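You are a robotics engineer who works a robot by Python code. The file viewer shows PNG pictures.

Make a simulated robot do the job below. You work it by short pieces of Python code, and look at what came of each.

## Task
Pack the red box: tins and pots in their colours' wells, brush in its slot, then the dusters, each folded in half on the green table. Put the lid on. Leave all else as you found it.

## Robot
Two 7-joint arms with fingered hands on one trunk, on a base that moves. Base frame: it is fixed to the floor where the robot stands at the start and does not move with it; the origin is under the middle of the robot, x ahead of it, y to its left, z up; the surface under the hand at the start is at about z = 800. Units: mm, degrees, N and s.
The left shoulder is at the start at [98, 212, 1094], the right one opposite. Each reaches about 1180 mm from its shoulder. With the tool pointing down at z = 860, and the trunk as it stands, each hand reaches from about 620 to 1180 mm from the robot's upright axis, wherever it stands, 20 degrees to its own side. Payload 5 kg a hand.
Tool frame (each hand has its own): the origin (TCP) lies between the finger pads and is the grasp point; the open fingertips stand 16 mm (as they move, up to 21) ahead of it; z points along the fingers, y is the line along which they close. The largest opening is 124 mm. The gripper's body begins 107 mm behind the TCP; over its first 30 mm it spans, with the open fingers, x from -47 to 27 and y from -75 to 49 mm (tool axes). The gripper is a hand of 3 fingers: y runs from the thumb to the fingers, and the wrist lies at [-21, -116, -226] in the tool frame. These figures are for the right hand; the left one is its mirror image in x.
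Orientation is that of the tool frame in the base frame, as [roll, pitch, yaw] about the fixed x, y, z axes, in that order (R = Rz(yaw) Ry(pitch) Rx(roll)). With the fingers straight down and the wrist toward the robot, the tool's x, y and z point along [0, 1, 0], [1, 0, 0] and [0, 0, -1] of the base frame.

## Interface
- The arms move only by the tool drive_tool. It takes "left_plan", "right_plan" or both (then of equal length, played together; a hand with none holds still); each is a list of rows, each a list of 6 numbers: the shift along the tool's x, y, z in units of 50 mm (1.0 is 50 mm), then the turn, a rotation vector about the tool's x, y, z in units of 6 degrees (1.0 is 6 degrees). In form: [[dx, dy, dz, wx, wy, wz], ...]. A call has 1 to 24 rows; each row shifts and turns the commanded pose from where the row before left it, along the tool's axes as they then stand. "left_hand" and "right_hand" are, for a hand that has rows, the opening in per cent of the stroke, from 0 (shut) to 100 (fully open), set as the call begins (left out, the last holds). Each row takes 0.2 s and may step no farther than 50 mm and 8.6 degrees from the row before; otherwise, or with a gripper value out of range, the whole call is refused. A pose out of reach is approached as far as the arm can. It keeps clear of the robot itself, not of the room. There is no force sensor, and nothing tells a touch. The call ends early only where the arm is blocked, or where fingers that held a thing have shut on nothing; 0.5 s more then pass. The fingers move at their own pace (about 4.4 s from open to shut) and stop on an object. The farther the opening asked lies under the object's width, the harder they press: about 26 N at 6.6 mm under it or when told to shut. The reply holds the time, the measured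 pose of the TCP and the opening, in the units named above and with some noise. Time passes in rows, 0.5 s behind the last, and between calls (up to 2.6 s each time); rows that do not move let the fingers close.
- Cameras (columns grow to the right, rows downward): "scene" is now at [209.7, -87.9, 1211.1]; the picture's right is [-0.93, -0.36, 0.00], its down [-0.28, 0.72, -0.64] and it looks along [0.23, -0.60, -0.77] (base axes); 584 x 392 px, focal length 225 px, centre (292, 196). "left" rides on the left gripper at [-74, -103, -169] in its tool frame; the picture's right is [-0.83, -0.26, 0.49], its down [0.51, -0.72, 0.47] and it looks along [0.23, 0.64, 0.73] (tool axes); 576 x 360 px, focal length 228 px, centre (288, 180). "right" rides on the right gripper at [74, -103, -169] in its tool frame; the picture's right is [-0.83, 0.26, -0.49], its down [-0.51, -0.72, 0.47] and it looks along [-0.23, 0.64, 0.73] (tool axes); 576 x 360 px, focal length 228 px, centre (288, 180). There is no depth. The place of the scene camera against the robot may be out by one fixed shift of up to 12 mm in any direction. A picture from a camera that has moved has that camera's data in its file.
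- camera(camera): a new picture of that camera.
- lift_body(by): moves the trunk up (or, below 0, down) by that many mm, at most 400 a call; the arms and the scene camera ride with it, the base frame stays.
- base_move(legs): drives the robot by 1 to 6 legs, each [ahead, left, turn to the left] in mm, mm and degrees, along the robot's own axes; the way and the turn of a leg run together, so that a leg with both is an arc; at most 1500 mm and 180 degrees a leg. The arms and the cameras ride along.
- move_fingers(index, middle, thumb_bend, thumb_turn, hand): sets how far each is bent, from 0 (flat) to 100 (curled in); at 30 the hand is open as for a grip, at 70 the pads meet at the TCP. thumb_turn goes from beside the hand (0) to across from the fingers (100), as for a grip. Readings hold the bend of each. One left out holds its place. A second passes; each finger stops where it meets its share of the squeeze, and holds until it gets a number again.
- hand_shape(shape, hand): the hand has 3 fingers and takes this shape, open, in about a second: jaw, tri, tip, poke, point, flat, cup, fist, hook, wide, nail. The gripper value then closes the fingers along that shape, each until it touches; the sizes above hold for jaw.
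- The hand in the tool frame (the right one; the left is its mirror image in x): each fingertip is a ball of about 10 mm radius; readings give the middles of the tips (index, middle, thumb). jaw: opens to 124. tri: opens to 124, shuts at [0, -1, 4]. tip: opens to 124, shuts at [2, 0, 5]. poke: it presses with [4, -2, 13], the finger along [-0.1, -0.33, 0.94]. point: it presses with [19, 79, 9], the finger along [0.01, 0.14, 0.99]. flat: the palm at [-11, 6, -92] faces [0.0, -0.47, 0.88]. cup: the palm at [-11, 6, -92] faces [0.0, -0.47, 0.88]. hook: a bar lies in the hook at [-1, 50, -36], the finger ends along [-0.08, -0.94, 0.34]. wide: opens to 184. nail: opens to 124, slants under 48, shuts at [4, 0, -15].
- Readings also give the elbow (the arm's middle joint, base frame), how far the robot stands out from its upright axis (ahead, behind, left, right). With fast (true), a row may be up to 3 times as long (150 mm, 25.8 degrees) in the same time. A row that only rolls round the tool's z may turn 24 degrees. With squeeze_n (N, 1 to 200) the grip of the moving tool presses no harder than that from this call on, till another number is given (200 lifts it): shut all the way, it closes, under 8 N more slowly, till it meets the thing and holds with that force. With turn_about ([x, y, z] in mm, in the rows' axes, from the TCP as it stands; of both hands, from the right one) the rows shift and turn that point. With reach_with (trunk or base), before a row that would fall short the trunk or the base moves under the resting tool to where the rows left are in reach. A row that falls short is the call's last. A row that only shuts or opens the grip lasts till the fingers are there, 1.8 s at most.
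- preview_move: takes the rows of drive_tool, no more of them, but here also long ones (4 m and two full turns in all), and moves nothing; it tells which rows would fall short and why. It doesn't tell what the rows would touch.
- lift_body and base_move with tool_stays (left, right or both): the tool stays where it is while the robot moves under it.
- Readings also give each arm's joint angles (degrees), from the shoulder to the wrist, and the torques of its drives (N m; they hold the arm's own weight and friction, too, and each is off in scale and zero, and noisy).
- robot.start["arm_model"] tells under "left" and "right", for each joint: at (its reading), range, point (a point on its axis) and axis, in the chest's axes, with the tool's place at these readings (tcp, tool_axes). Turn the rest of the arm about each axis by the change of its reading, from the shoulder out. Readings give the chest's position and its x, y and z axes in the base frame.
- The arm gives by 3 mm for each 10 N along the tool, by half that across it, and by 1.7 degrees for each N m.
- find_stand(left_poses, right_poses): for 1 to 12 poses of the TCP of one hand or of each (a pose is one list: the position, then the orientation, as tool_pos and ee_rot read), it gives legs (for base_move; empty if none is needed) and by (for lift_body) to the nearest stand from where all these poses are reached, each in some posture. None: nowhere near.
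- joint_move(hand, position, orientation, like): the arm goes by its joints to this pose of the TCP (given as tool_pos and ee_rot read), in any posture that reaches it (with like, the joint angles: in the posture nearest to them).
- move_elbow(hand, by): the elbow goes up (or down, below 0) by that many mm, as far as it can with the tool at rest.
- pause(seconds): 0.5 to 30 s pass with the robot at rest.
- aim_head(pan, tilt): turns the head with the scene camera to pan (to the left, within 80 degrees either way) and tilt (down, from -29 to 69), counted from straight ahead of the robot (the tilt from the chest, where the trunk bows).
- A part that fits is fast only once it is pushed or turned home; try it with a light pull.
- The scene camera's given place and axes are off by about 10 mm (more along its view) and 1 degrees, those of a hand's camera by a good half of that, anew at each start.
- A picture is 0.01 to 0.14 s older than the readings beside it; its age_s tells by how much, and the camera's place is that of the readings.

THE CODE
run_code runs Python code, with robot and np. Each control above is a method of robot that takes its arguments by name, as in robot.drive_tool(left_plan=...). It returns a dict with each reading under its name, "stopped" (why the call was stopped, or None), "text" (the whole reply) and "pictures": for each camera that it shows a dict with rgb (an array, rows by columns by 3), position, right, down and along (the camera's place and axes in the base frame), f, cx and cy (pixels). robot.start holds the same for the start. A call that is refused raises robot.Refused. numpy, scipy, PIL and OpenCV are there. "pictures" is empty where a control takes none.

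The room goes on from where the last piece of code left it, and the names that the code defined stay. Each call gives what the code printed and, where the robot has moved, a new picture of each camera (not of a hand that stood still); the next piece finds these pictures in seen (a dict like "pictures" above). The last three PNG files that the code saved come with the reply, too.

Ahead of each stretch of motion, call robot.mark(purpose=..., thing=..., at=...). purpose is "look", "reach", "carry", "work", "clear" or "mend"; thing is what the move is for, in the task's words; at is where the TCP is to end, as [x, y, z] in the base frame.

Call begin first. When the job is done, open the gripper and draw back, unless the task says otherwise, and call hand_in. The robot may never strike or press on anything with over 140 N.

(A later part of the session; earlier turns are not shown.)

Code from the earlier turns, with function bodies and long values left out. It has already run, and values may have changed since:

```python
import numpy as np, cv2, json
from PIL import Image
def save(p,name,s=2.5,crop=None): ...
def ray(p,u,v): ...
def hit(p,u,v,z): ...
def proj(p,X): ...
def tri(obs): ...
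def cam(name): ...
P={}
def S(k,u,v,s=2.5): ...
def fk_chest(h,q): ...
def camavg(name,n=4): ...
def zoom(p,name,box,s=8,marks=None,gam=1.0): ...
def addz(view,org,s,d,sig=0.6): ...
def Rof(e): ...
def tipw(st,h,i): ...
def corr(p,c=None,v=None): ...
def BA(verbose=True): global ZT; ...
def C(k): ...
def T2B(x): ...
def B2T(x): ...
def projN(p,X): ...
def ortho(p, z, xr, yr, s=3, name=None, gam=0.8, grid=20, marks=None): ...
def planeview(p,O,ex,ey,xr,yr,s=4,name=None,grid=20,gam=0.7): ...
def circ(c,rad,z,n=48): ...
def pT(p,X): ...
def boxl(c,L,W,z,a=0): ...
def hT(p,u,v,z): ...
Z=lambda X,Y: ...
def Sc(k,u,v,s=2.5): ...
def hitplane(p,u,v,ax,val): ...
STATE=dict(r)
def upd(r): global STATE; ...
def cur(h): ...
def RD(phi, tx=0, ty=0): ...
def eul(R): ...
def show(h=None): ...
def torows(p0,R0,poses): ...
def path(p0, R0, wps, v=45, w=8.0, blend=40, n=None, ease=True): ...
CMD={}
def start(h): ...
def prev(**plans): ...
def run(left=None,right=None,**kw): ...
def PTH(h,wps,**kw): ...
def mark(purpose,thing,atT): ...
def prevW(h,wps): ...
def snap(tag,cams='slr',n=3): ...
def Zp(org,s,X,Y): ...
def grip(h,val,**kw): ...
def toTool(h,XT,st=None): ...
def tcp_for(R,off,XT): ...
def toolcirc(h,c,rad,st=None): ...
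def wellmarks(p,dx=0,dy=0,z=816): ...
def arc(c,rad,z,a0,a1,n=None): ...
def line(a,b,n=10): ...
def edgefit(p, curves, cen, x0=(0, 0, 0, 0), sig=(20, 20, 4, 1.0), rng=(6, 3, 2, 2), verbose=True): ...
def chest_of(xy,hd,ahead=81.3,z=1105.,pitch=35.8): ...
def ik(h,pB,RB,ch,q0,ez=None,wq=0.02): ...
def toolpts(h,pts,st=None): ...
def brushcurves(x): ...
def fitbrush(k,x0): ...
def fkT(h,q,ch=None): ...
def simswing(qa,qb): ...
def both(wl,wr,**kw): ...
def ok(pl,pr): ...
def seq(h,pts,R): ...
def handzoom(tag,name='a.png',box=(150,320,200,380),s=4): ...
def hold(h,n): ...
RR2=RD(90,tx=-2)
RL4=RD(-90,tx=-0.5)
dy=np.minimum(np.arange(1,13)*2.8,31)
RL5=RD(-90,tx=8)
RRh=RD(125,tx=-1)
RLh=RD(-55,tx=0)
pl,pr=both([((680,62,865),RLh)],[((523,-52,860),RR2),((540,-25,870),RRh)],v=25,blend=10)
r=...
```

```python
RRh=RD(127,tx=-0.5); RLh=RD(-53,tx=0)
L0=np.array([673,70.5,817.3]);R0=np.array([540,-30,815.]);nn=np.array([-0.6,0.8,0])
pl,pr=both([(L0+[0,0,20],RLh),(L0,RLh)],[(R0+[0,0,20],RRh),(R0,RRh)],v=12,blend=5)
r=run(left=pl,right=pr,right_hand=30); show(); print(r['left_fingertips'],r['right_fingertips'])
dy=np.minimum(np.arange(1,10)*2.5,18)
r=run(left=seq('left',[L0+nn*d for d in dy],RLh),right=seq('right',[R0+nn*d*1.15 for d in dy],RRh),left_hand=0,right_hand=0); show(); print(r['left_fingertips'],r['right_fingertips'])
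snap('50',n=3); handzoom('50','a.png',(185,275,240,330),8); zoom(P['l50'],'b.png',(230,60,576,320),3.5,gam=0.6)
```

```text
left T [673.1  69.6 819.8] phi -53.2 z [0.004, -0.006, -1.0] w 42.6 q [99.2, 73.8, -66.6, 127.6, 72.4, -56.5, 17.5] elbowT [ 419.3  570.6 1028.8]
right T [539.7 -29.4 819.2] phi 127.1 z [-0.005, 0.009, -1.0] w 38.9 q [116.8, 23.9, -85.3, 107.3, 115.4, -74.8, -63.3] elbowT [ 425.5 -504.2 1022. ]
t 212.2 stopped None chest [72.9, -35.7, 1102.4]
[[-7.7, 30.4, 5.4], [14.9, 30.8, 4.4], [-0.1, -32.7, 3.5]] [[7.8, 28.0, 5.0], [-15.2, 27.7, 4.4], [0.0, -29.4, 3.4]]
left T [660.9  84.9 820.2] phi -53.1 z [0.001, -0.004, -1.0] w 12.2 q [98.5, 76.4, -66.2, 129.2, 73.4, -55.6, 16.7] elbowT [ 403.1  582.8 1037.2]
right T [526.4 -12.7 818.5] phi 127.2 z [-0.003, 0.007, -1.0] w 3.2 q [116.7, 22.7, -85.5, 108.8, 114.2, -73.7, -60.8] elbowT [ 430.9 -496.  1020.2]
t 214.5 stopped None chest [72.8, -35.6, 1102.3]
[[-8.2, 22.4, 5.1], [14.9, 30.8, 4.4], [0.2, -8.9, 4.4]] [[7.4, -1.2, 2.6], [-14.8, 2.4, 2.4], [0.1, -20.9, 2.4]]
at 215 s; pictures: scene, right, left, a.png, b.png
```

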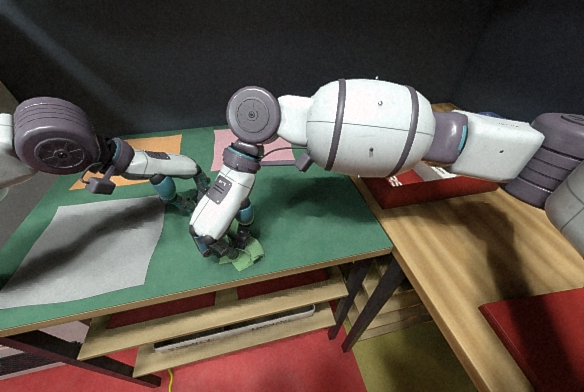

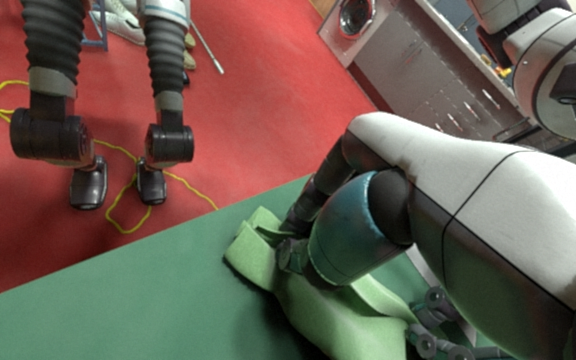

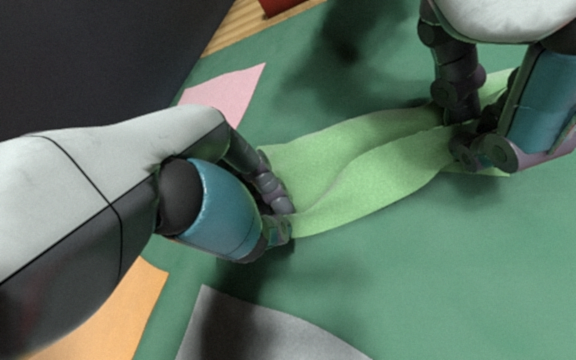

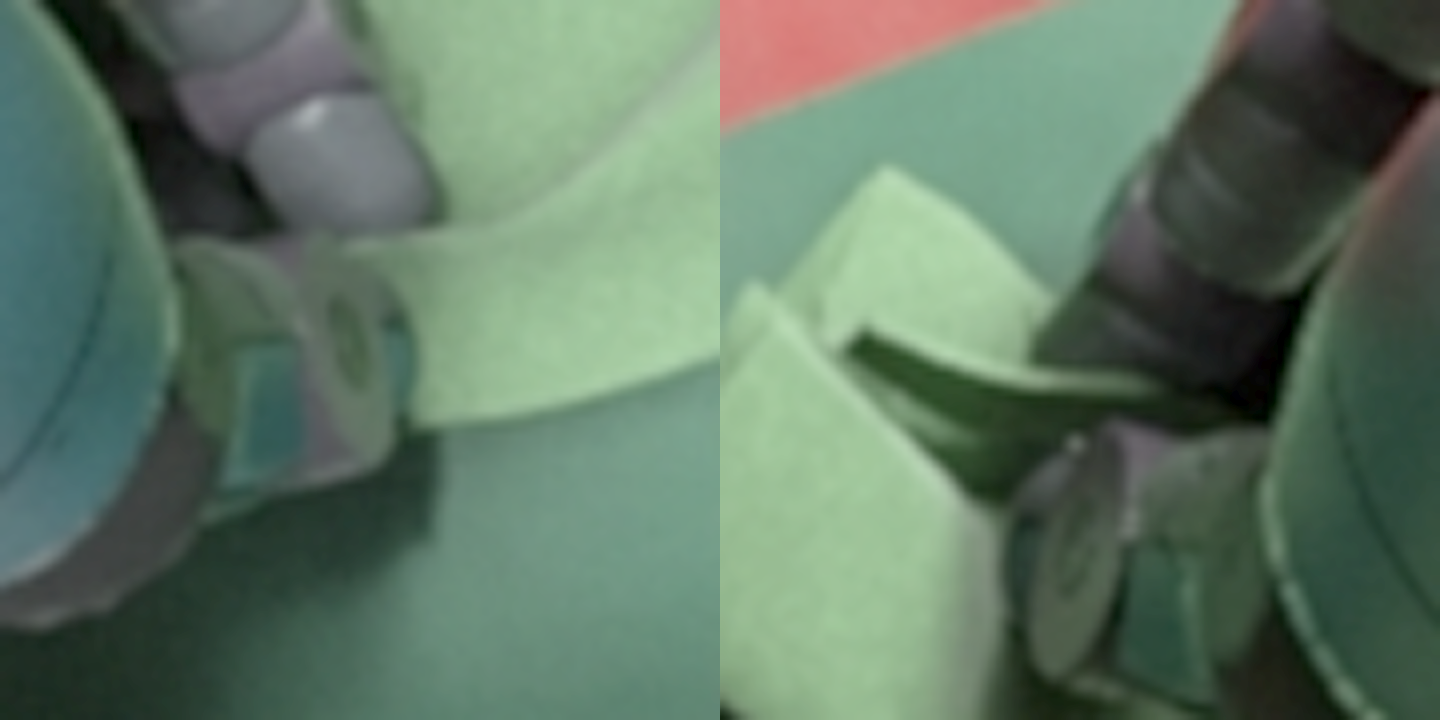

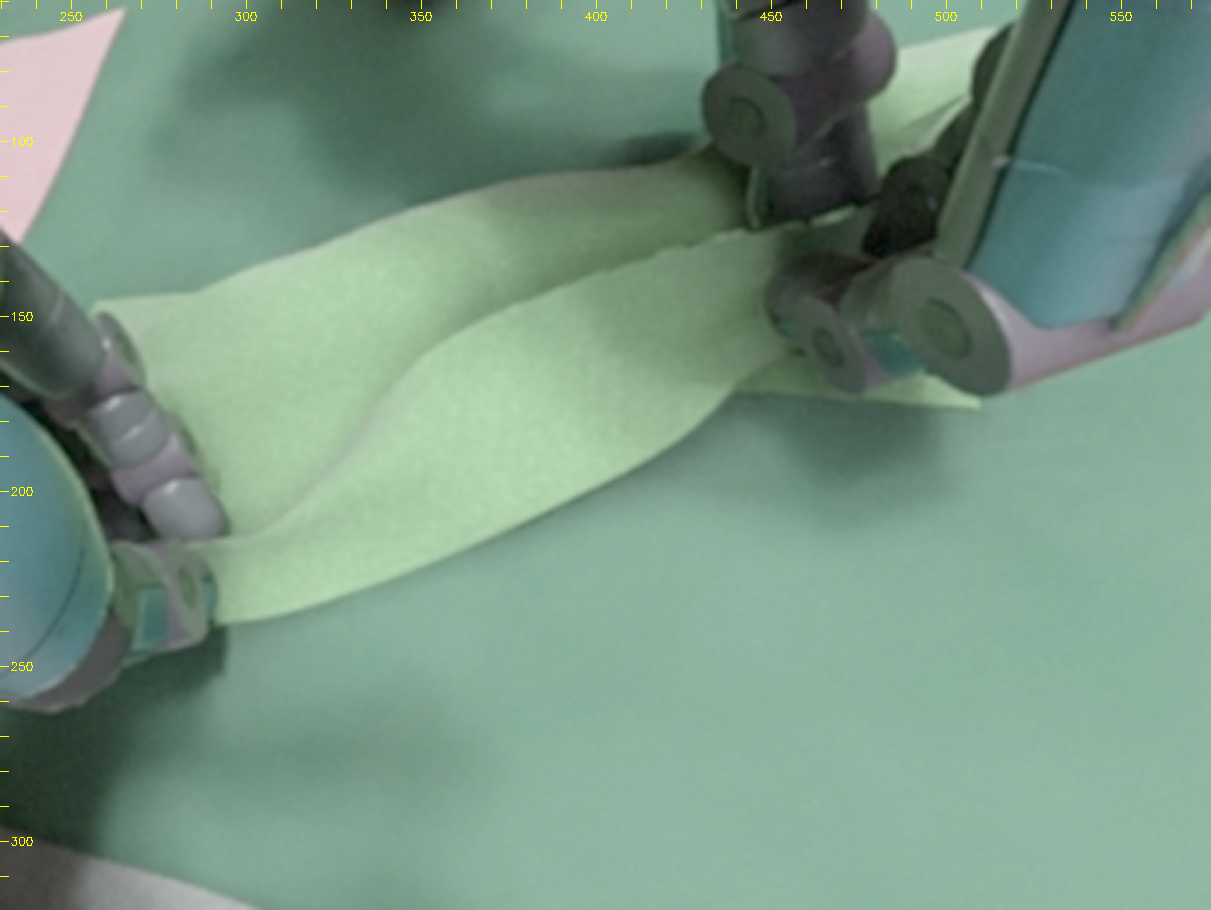

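```python
snap('g0')
show()
print(STATE['left_fingertips'],STATE['right_fingertips'],STATE['left_bend'],STATE['right_bend'])
handzoom('g0','a.png')
zoom(C('sg0'),'b.png',(0,0,584,392),2,gam=0.8)
ortho(C('sg0'),802,(440,1100),(-340,470),1.4,'c.png',grid=50)
```

```text
left T [660.9  84.9 820.2] phi -53.1 z [0.001, -0.004, -1.0] w 12.2 q [98.5, 76.4, -66.2, 129.2, 73.4, -55.6, 16.7] elbowT [ 403.1  582.8 1037.2]
right T [526.4 -12.7 818.5] phi 127.2 z [-0.003, 0.007, -1.0] w 3.2 q [116.7, 22.7, -85.5, 108.8, 114.2, -73.7, -60.8] elbowT [ 430.9 -496.  1020.2]
t 214.5 stopped None chest [72.8, -35.6, 1102.3]
[[-8.2, 22.4, 5.1], [14.9, 30.8, 4.4], [0.2, -8.9, 4.4]] [[7.4, -1.2, 2.6], [-14.8, 2.4, 2.4], [0.1, -20.9, 2.4]] [62.0, 56.0, 72.0, 100.0] [71.0, 72.0, 63.0, 100.0]
at 215 s; pictures: a.png, b.png, c.png
```

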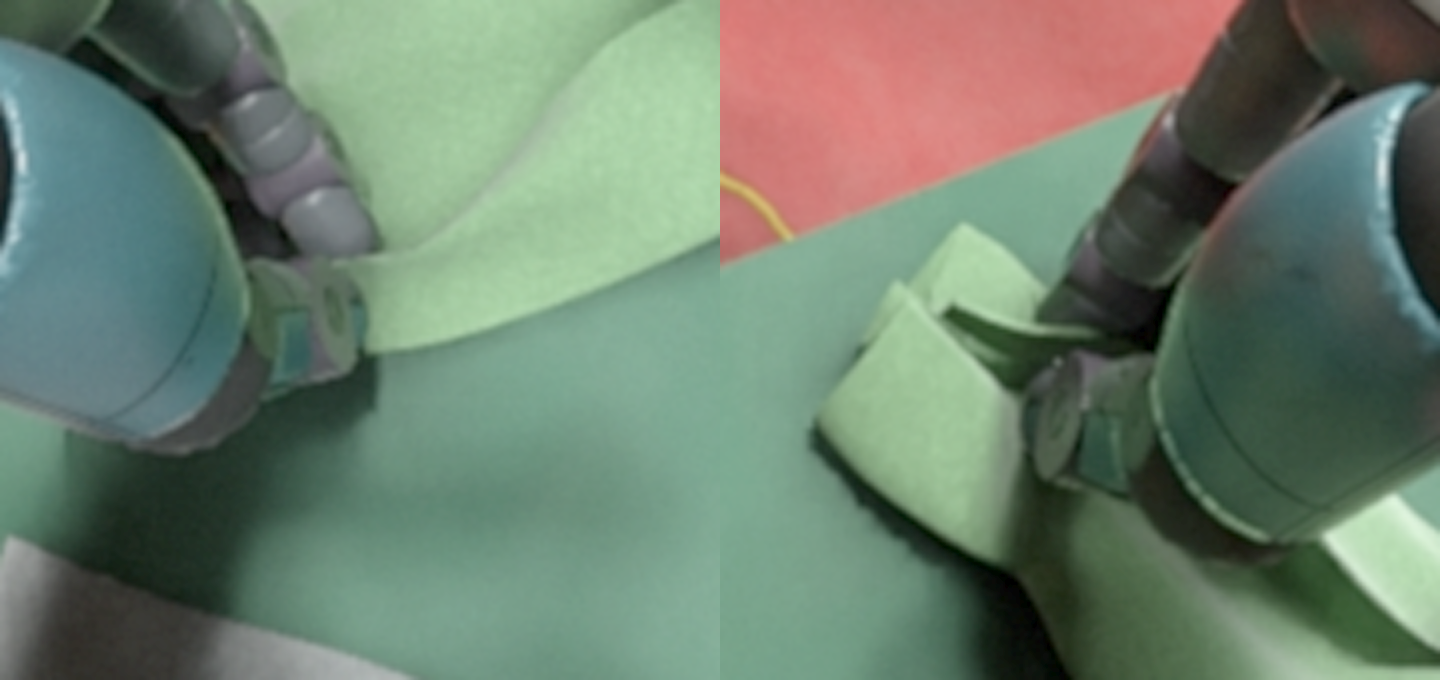

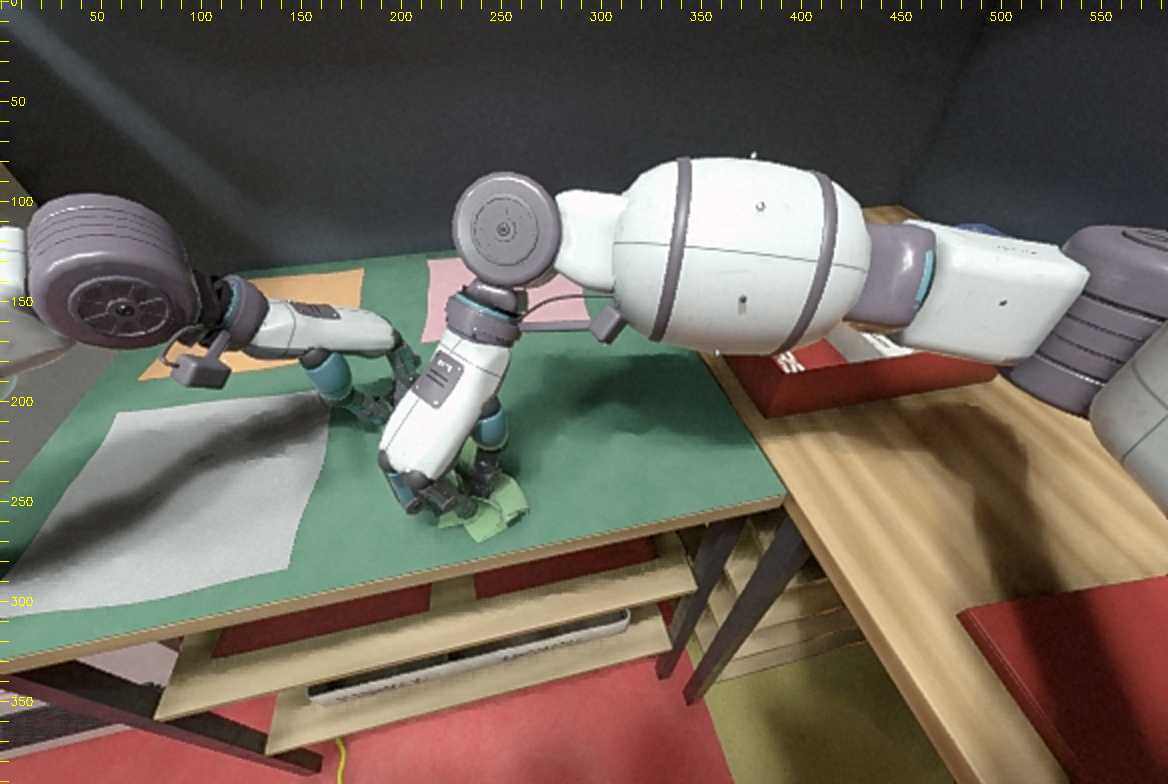

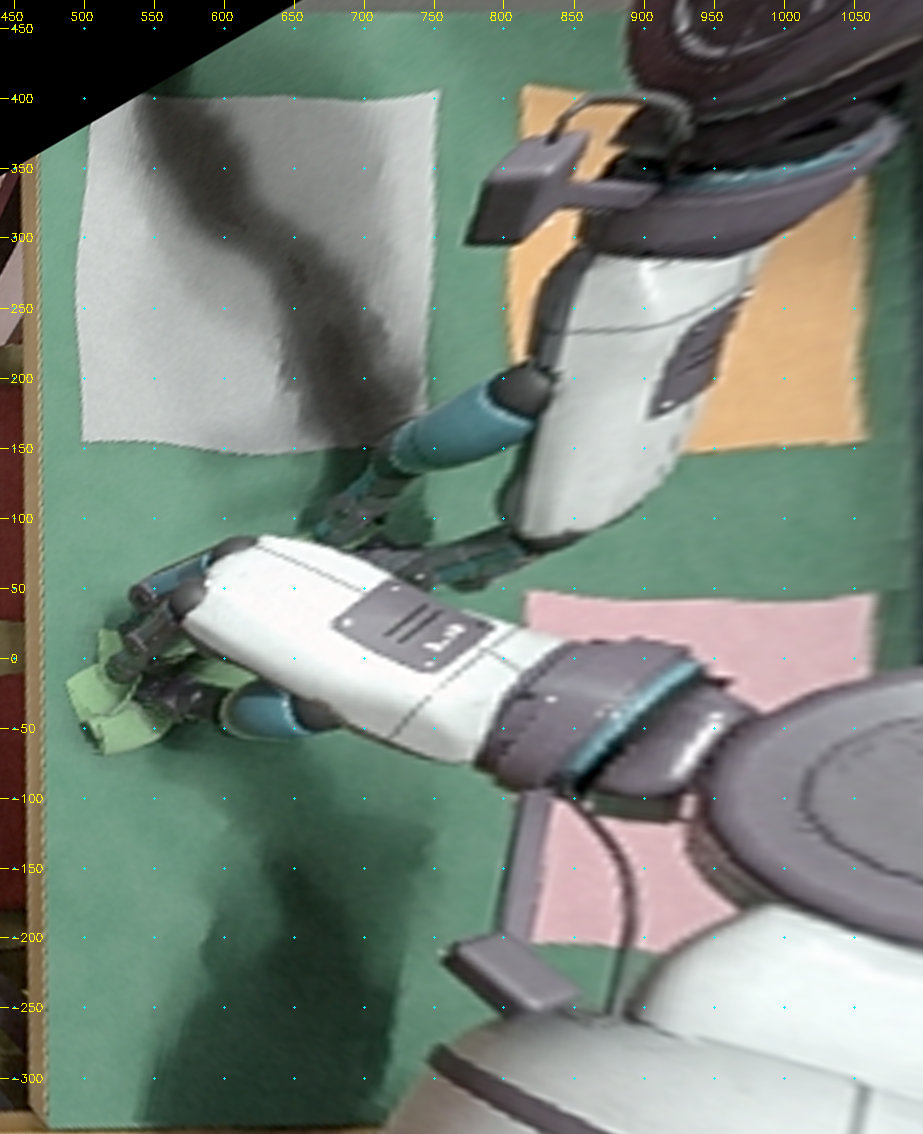

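```python
print(CMD['left'][0],B2T(CMD['left'][0]),B2T(CMD['right'][0]))
pL=B2T(start('left')[0]); pR=B2T(start('right')[0])
RLh=start('left')[1]; RRh=start('right')[1]
mark('mend','green duster',pL+[0,0,50])
dzL=[1,2,3,3.5,4,4,4,5,8,14,24,36,50]
dzR=[0,0,0,0,1,2,3,5,8,14,24,36,50]
r=run(left=seq('left',[pL+[0,0,d] for d in dzL],RLh),right=seq('right',[pR+[0,0,d] for d in dzR],RRh))
show(); print(STATE['left_fingertips'],STATE['right_fingertips'])
snap('g1'); handzoom('g1','a.png',box=(120,360,160,420),s=3)
zoom(C('sg1'),'b.png',(100,120,340,320),4,gam=0.8)
```

```text
[666.6 -36.6 817.3] [662.2  84.9 817.3] [527.6 -13.4 815. ]
left T [661.4  84.8 867.2] phi -53.1 z [-0.0, -0.002, -1.0] w 11.6 q [103.7, 76.5, -65.4, 129.5, 78.3, -59.6, 16.3] elbowT [ 406.1  582.4 1051. ]
right T [527.6 -13.2 866.6] phi 127.1 z [-0.004, 0.008, -1.0] w 0.0 q [119.5, 22.6, -82.9, 109.1, 117.5, -75.7, -59.0] elbowT [ 434.2 -496.5 1045. ]
t 218.2 stopped None chest [73.5, -35.7, 1103.0]
[[-8.0, 18.4, 3.9], [14.7, 23.5, 3.4], [-0.2, 0.4, 1.1]] [[5.1, 1.3, 3.6], [-16.1, 1.1, 4.3], [-1.4, -19.6, 2.9]]
at 219 s; pictures: scene, right, left, a.png, b.png
```

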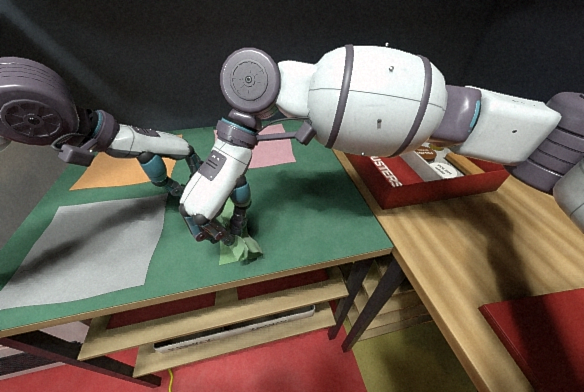

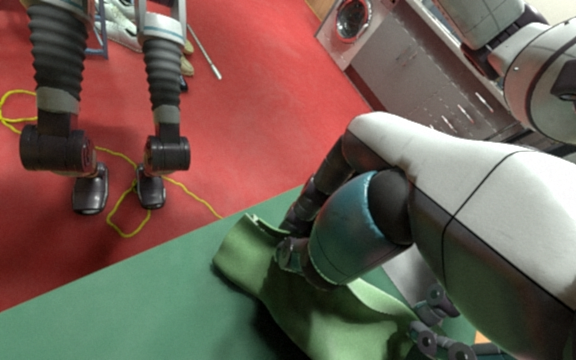

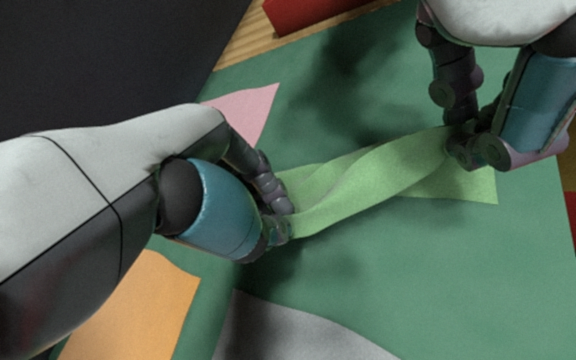

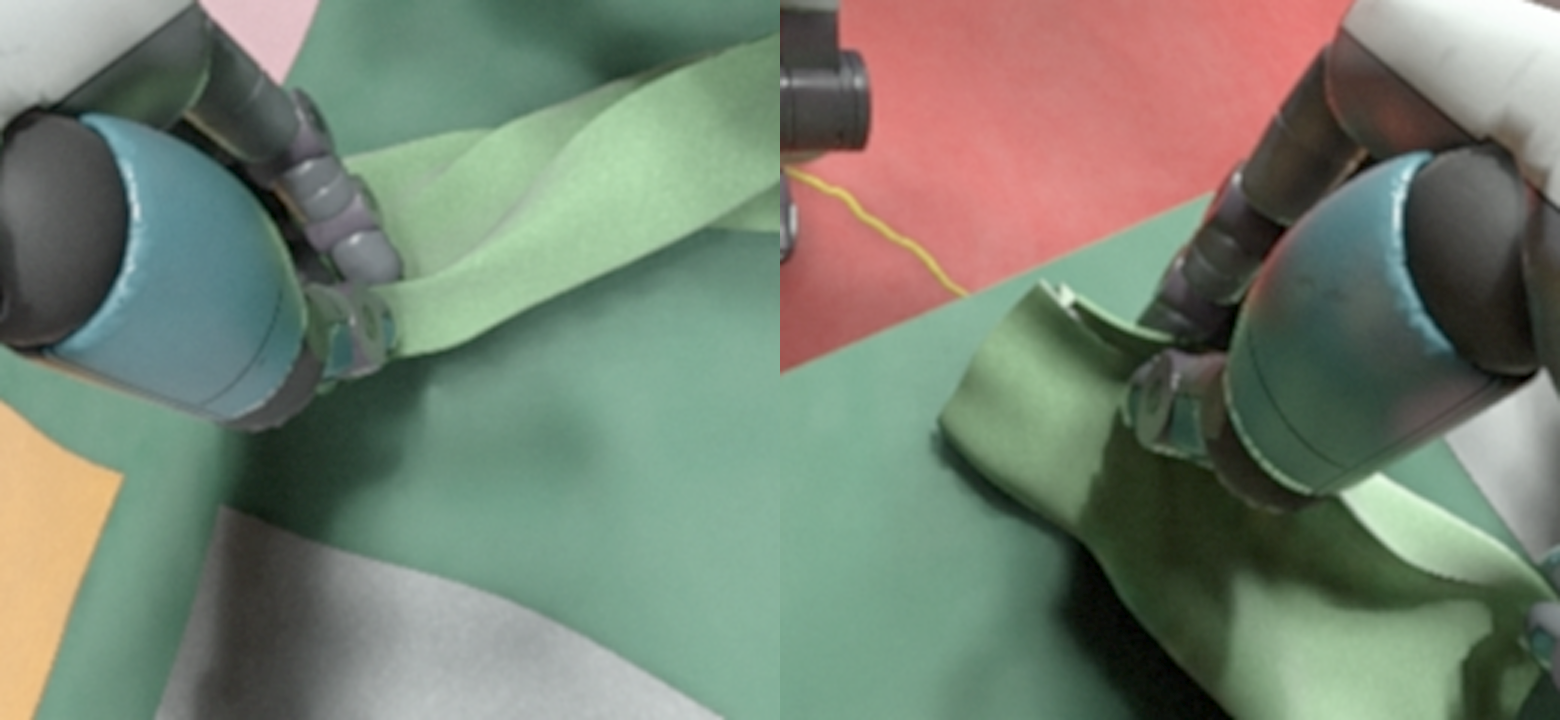

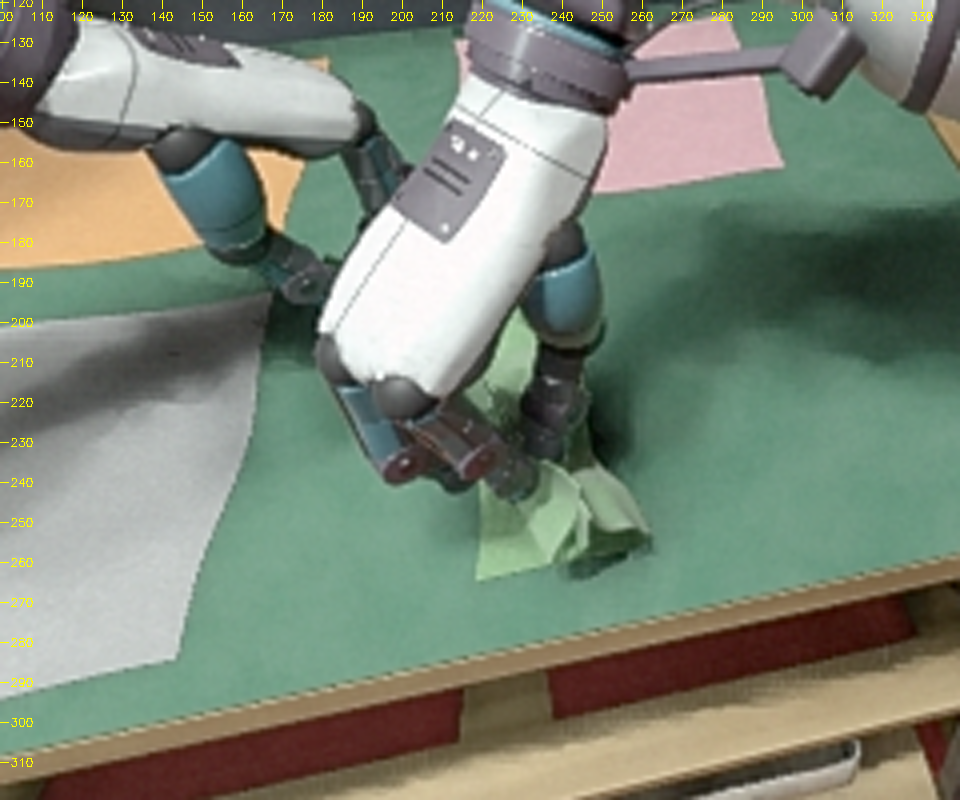

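```python
RL0=RD(-90); RR0=RD(90)
def slerpphi(a,b,t): return a+(b-a)*t
wl=[];wr=[]
c0=(B2T(start('left')[0])+B2T(start('right')[0]))/2
c1=np.array([632,-40,1040.])
half=83
n=12
L=[];Rr=[]
for i in range(1,n+1):
    t=i/n; e=t*t*(3-2*t)
    ang=np.radians(36.3*(1-e))
    c=c0+(c1-c0)*np.array([e,e,0.5*(e+t)])
    d=np.array([np.cos(ang),np.sin(ang),0])*half
    L.append((T2B(c+d),RD(-53+(-37)*e))); Rr.append((T2B(c-d),RD(127-37*e)))
print(c0)
if ok(L,Rr):
    mark('mend','green duster',c1+[half,0,0])
    r=run(left=L,right=Rr)
    show(); print(STATE['left_fingertips'],STATE['right_fingertips'])
    snap('g2'); handzoom('g2','a.png',box=(120,360,160,576),s=2)
    zoom(C('sg2'),'b.png',(120,40,400,320),3.5,gam=0.8)
```

```text
[594.9  35.7 866.1]
left T [ 714.1  -40.6 1040.7] phi -90.1 z [-0.003, 0.0, -1.0] w 11.3 q [119.0, 51.0, -59.0, 104.8, 105.3, -81.1, -19.4] elbowT [ 558.   431.5 1072. ]
right T [ 550.3  -40.2 1041.6] phi 90.1 z [0.003, -0.002, -1.0] w 0.0 q [135.0, 30.4, -78.0, 113.4, 117.0, -67.2, -21.7] elbowT [ 389.8 -547.3 1168. ]
t 224.1 stopped None chest [73.4, -35.6, 1104.1]
[[-8.0, 18.4, 3.9], [15.0, 22.7, 2.6], [-0.2, 0.4, 1.1]] [[5.1, 1.3, 3.6], [-16.2, 0.7, 4.7], [-3.9, -17.3, 2.5]]
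at 225 s; pictures: scene, right, left, a.png, b.png
```

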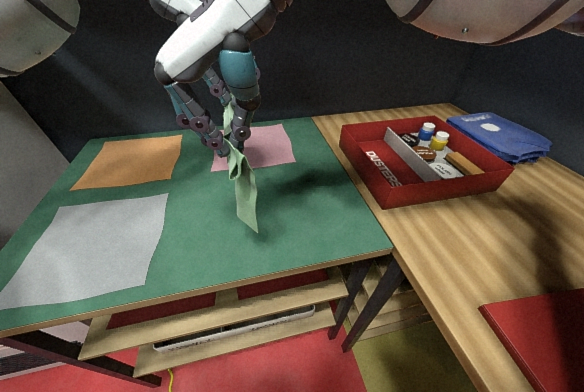

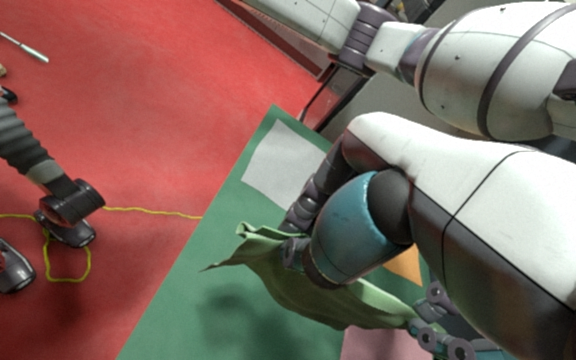

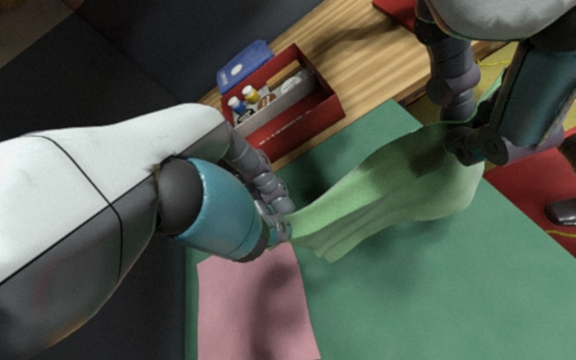

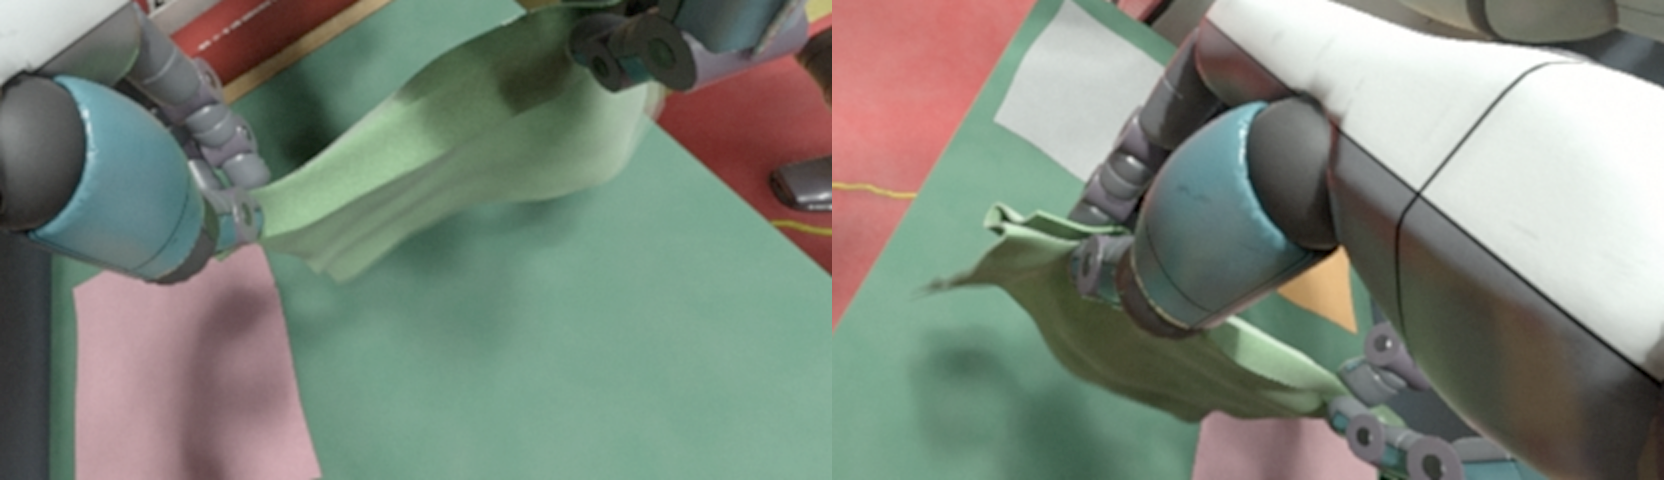

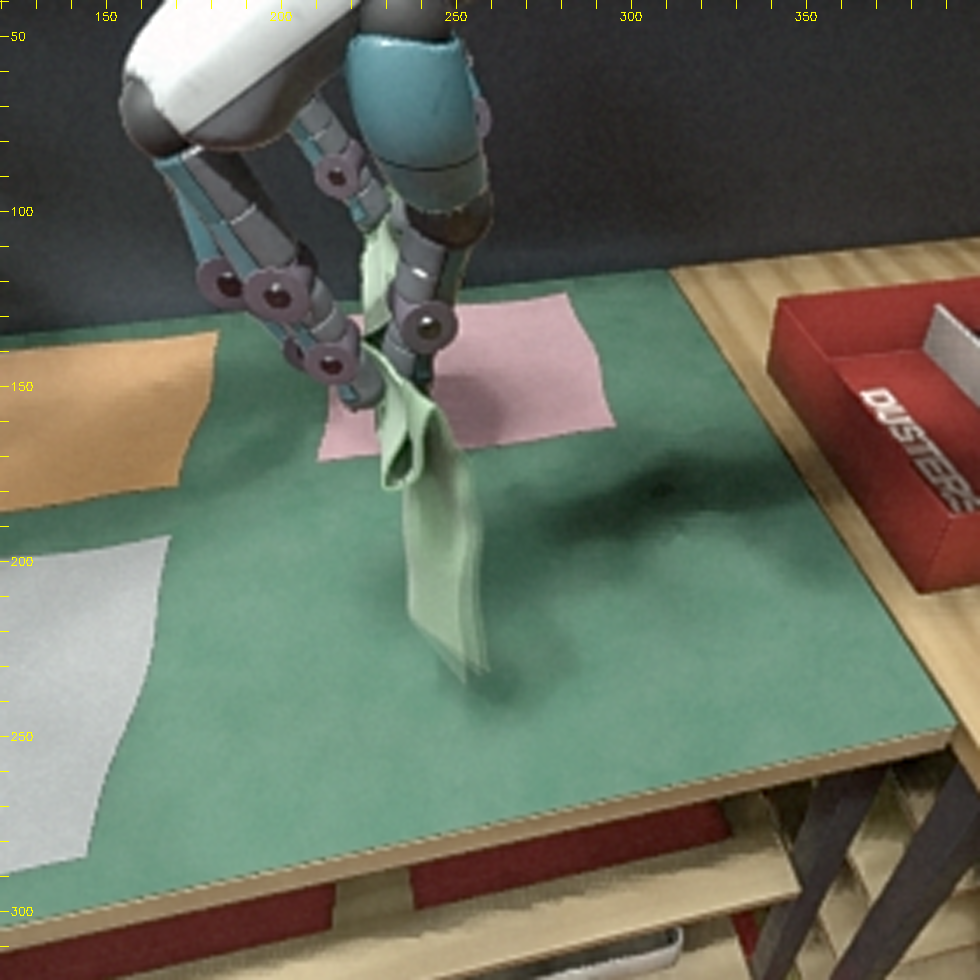

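```python
snap('g3')
zoom(C('sg3'),'a.png',(190,70,290,250),6,gam=0.8)
zoom(C('lg3'),'b.png',(240,80,530,290),4.5,gam=0.7)
zoom(C('rg3'),'c.png',(180,190,480,360),4.5,gam=0.6)
```

```text
at 225 s; pictures: a.png, b.png, c.png
```

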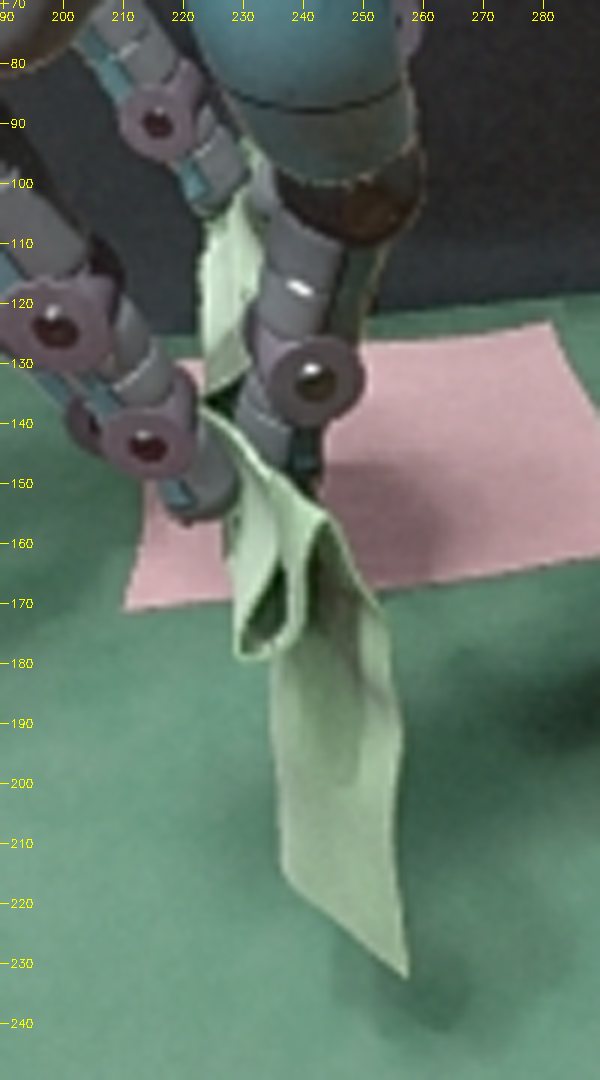

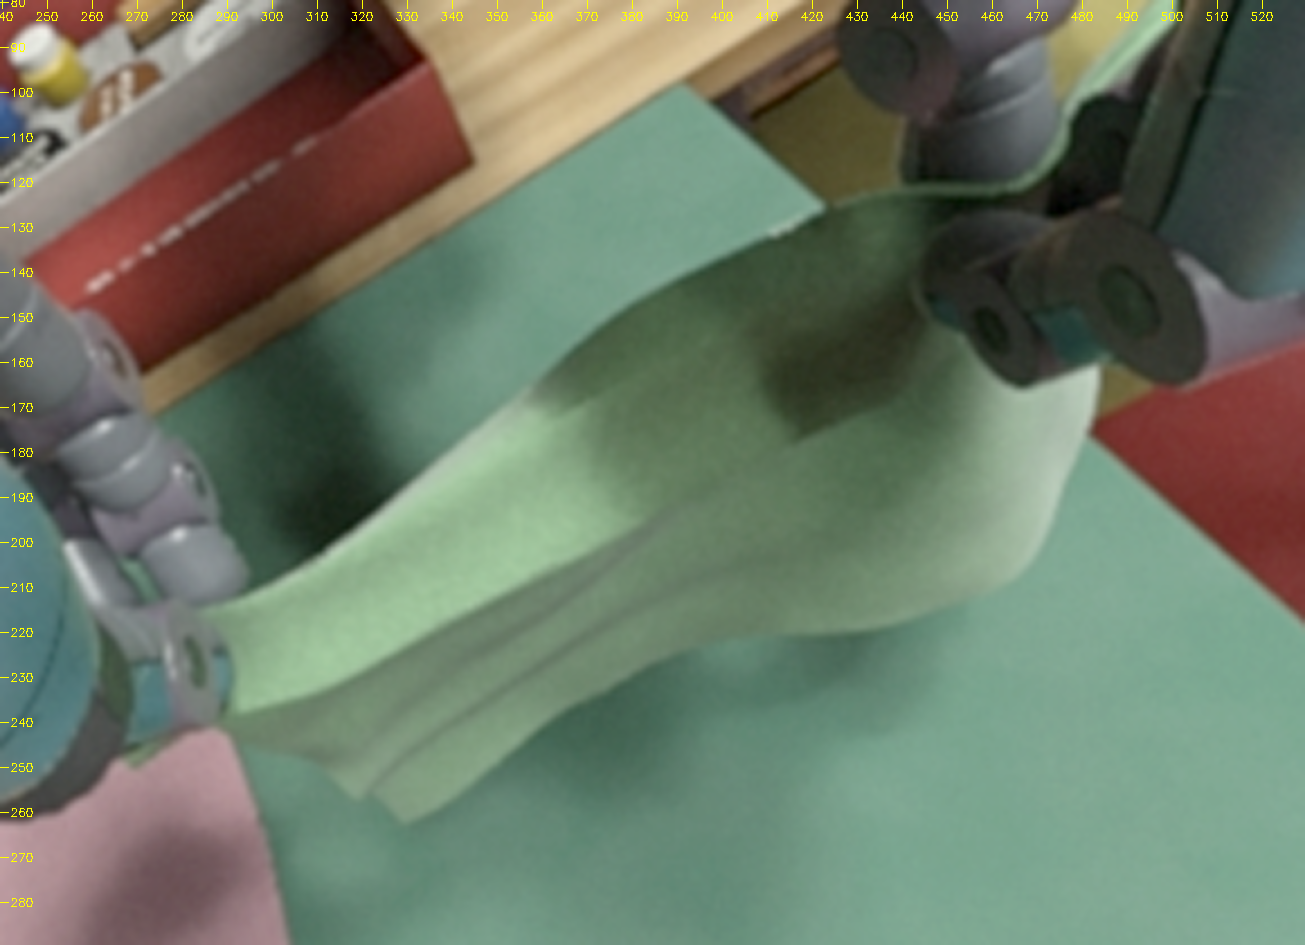

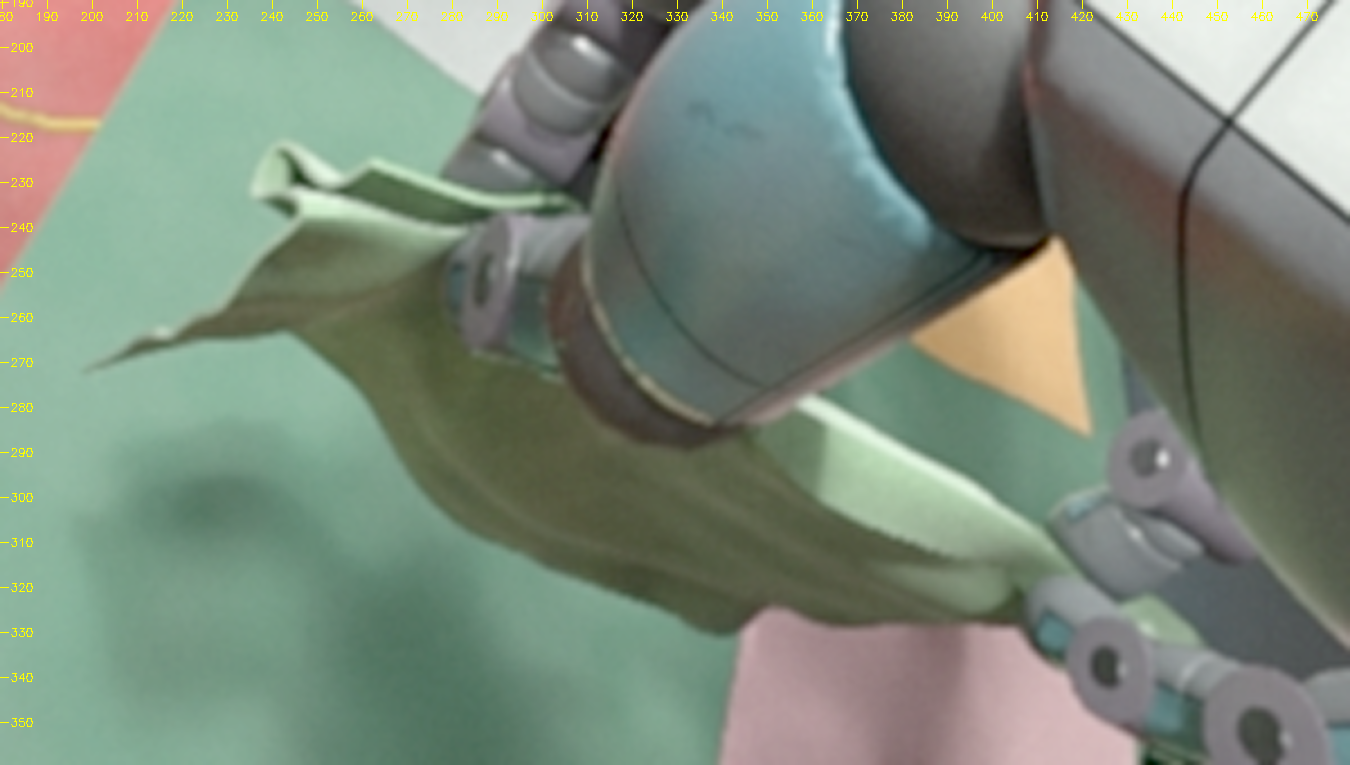

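```python
s_,l_,r_=C('sg3'),C('lg3'),C('rg3')
def T3(*a):
    x=tri(*a); return x
print(tri([(s_,257.5,232.5),(r_,198,272.5)]))
```

```text
(array([ 488.4, -155.3,  884.2]), [0.4, 0.6])
at 225 s; pictures: none, as the robot has not moved
```

```python
def tT(*o):
    X,e=tri(list(o)); return np.round(B2T(X),1),e
print('near free corner',tT((s_,257.5,232.5),(r_,198,272.5)))
print('near held corner',tT((s_,222.5,137),(r_,262,226)))
print('near ridge',tT((s_,243,155),(r_,247,234)))
print('near valley',tT((s_,231,178),(r_,238,228)))
print('far free?',tT((s_,237,216),(l_,330,262)),tT((r_,341,330),(l_,330,262)),tT((s_,237,216),(r_,341,330)))
print('x',tT((s_,237,216),(l_,465,208)),tT((s_,237,216),(r_,280,303)),tT((s_,237,216),(r_,245,263)))
print('near free corner in left', projN(l_,T2B(np.array([508.4,-64,884.]))))
for z in (1000,950,900,850,802):
    print(z,hT(l_,330,262,z),hT(r_,341,330,z),hT(s_,237,216,z),hT(l_,465,208,z))
```

```text
near free corner (array([508.4, -64.1, 884.2]), [0.4, 0.6])
near held corner (array([ 518.3,  -49.7, 1063.5]), [8.3, 12.8])
near ridge (array([ 511.6,  -62.4, 1044.9]), [0.1, 0.1])
near valley (array([ 509.7,  -43.2, 1010.8]), [1.7, 2.5])
far free? (array([727.8, -48.1, 741.8]), [18.3, 28.8]) (array([728.9, -51.7, 889.9]), [7.2, 6.8]) (array([1204.6,   77.9,  239.8]), [9.8, 12.9])
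x (array([547. , -31.3, 893.2]), [0.1, 0.2]) (array([719.9,  -8.6, 699.3]), [0.7, 1.0]) (array([562.2, -27.6, 877.3]), [0.9, 1.2])
near free corner in left [475.7 174.9]
1000 [ 693.6   -8.7 1000. ] [ 647.3  -84.8 1000. ] [ 451.   -44.6 1000. ] [ 579.5   -0.8 1000. ]
950 [706.5 -25.  950. ] [688.4 -72.  950. ] [495.9 -38.3 950. ] [564.3 -15.2 950. ]
900 [719.3 -41.4 900. ] [729.6 -59.3 900. ] [540.8 -32.  900. ] [549.1 -29.6 900. ]
850 [732.2 -57.7 850. ] [770.7 -46.5 850. ] [585.7 -25.7 850. ] [533.9 -44.  850. ]
802 [744.6 -73.4 802. ] [810.2 -34.2 802. ] [628.8 -19.6 802. ] [519.3 -57.8 802. ]
at 225 s; pictures: none, as the robot has not moved
```

```python
def RLn(al,ty=0): return RD(-90,tx=al,ty=ty)
def RRn(al,ty=0): return RD(90,tx=-al,ty=ty)
def lay(pts,xl,xr,v=30,**kw):
    wl=[([xl,y,z],RLn(a)) for y,z,a in pts]; wr=[([xr,y,z],RRn(a)) for y,z,a in pts]
    return both(wl,wr,v=v,**kw)
pts=[(105,985,0),(100,955,5),(20,890,20),(-50,850,30),(-85,842,32)]
pl,pr=lay(pts,715,549,v=25)
print(len(pl)); 
x=prev(left=pl,right=pr)
```

```text
18
every row is in reach
left fingertips at the last pose, as now bent (base frame): [[677.0, -225.0, 829.0], [699.0, -234.0, 828.0], [688.0, -213.0, 841.0]]
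right fingertips at the last pose, as now bent (base frame): [[520.0, -179.0, 840.0], [541.0, -182.0, 840.0], [526.0, -196.0, 832.0]]
at 225 s; pictures: scene
```

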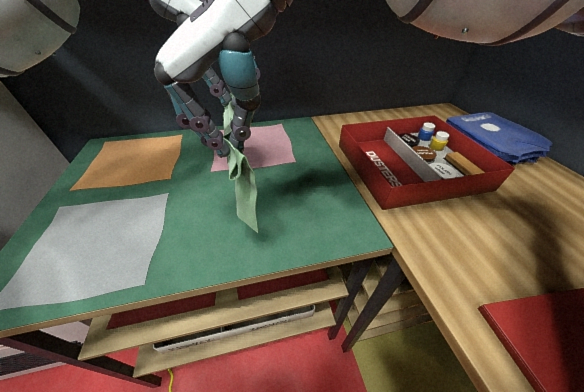

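```python
mark('mend','green duster',[715,-85,842])
r=run(left=pl,right=pr)
show()
snap('g4'); handzoom('g4','a.png',box=(120,360,160,576),s=2)
zoom(C('sg4'),'b.png',(140,120,380,300),4,gam=0.8)
```

```text
left T [714.8 -85.6 842.2] phi -89.7 z [-0.001, 0.527, -0.85] w 11.3 q [115.7, 35.7, -75.8, 99.4, 84.1, -94.3, -12.0] elbowT [ 607.4  312.4 1027.9]
right T [549.8 -84.9 843.9] phi 89.9 z [0.0, 0.53, -0.848] w 0.0 q [98.2, 45.4, -71.4, 115.8, 125.3, -47.3, -58.6] elbowT [ 266.3 -622.   935. ]
t 229.5 stopped None chest [73.6, -35.5, 1103.4]
at 229 s; pictures: scene, right, left, a.png, b.png
```

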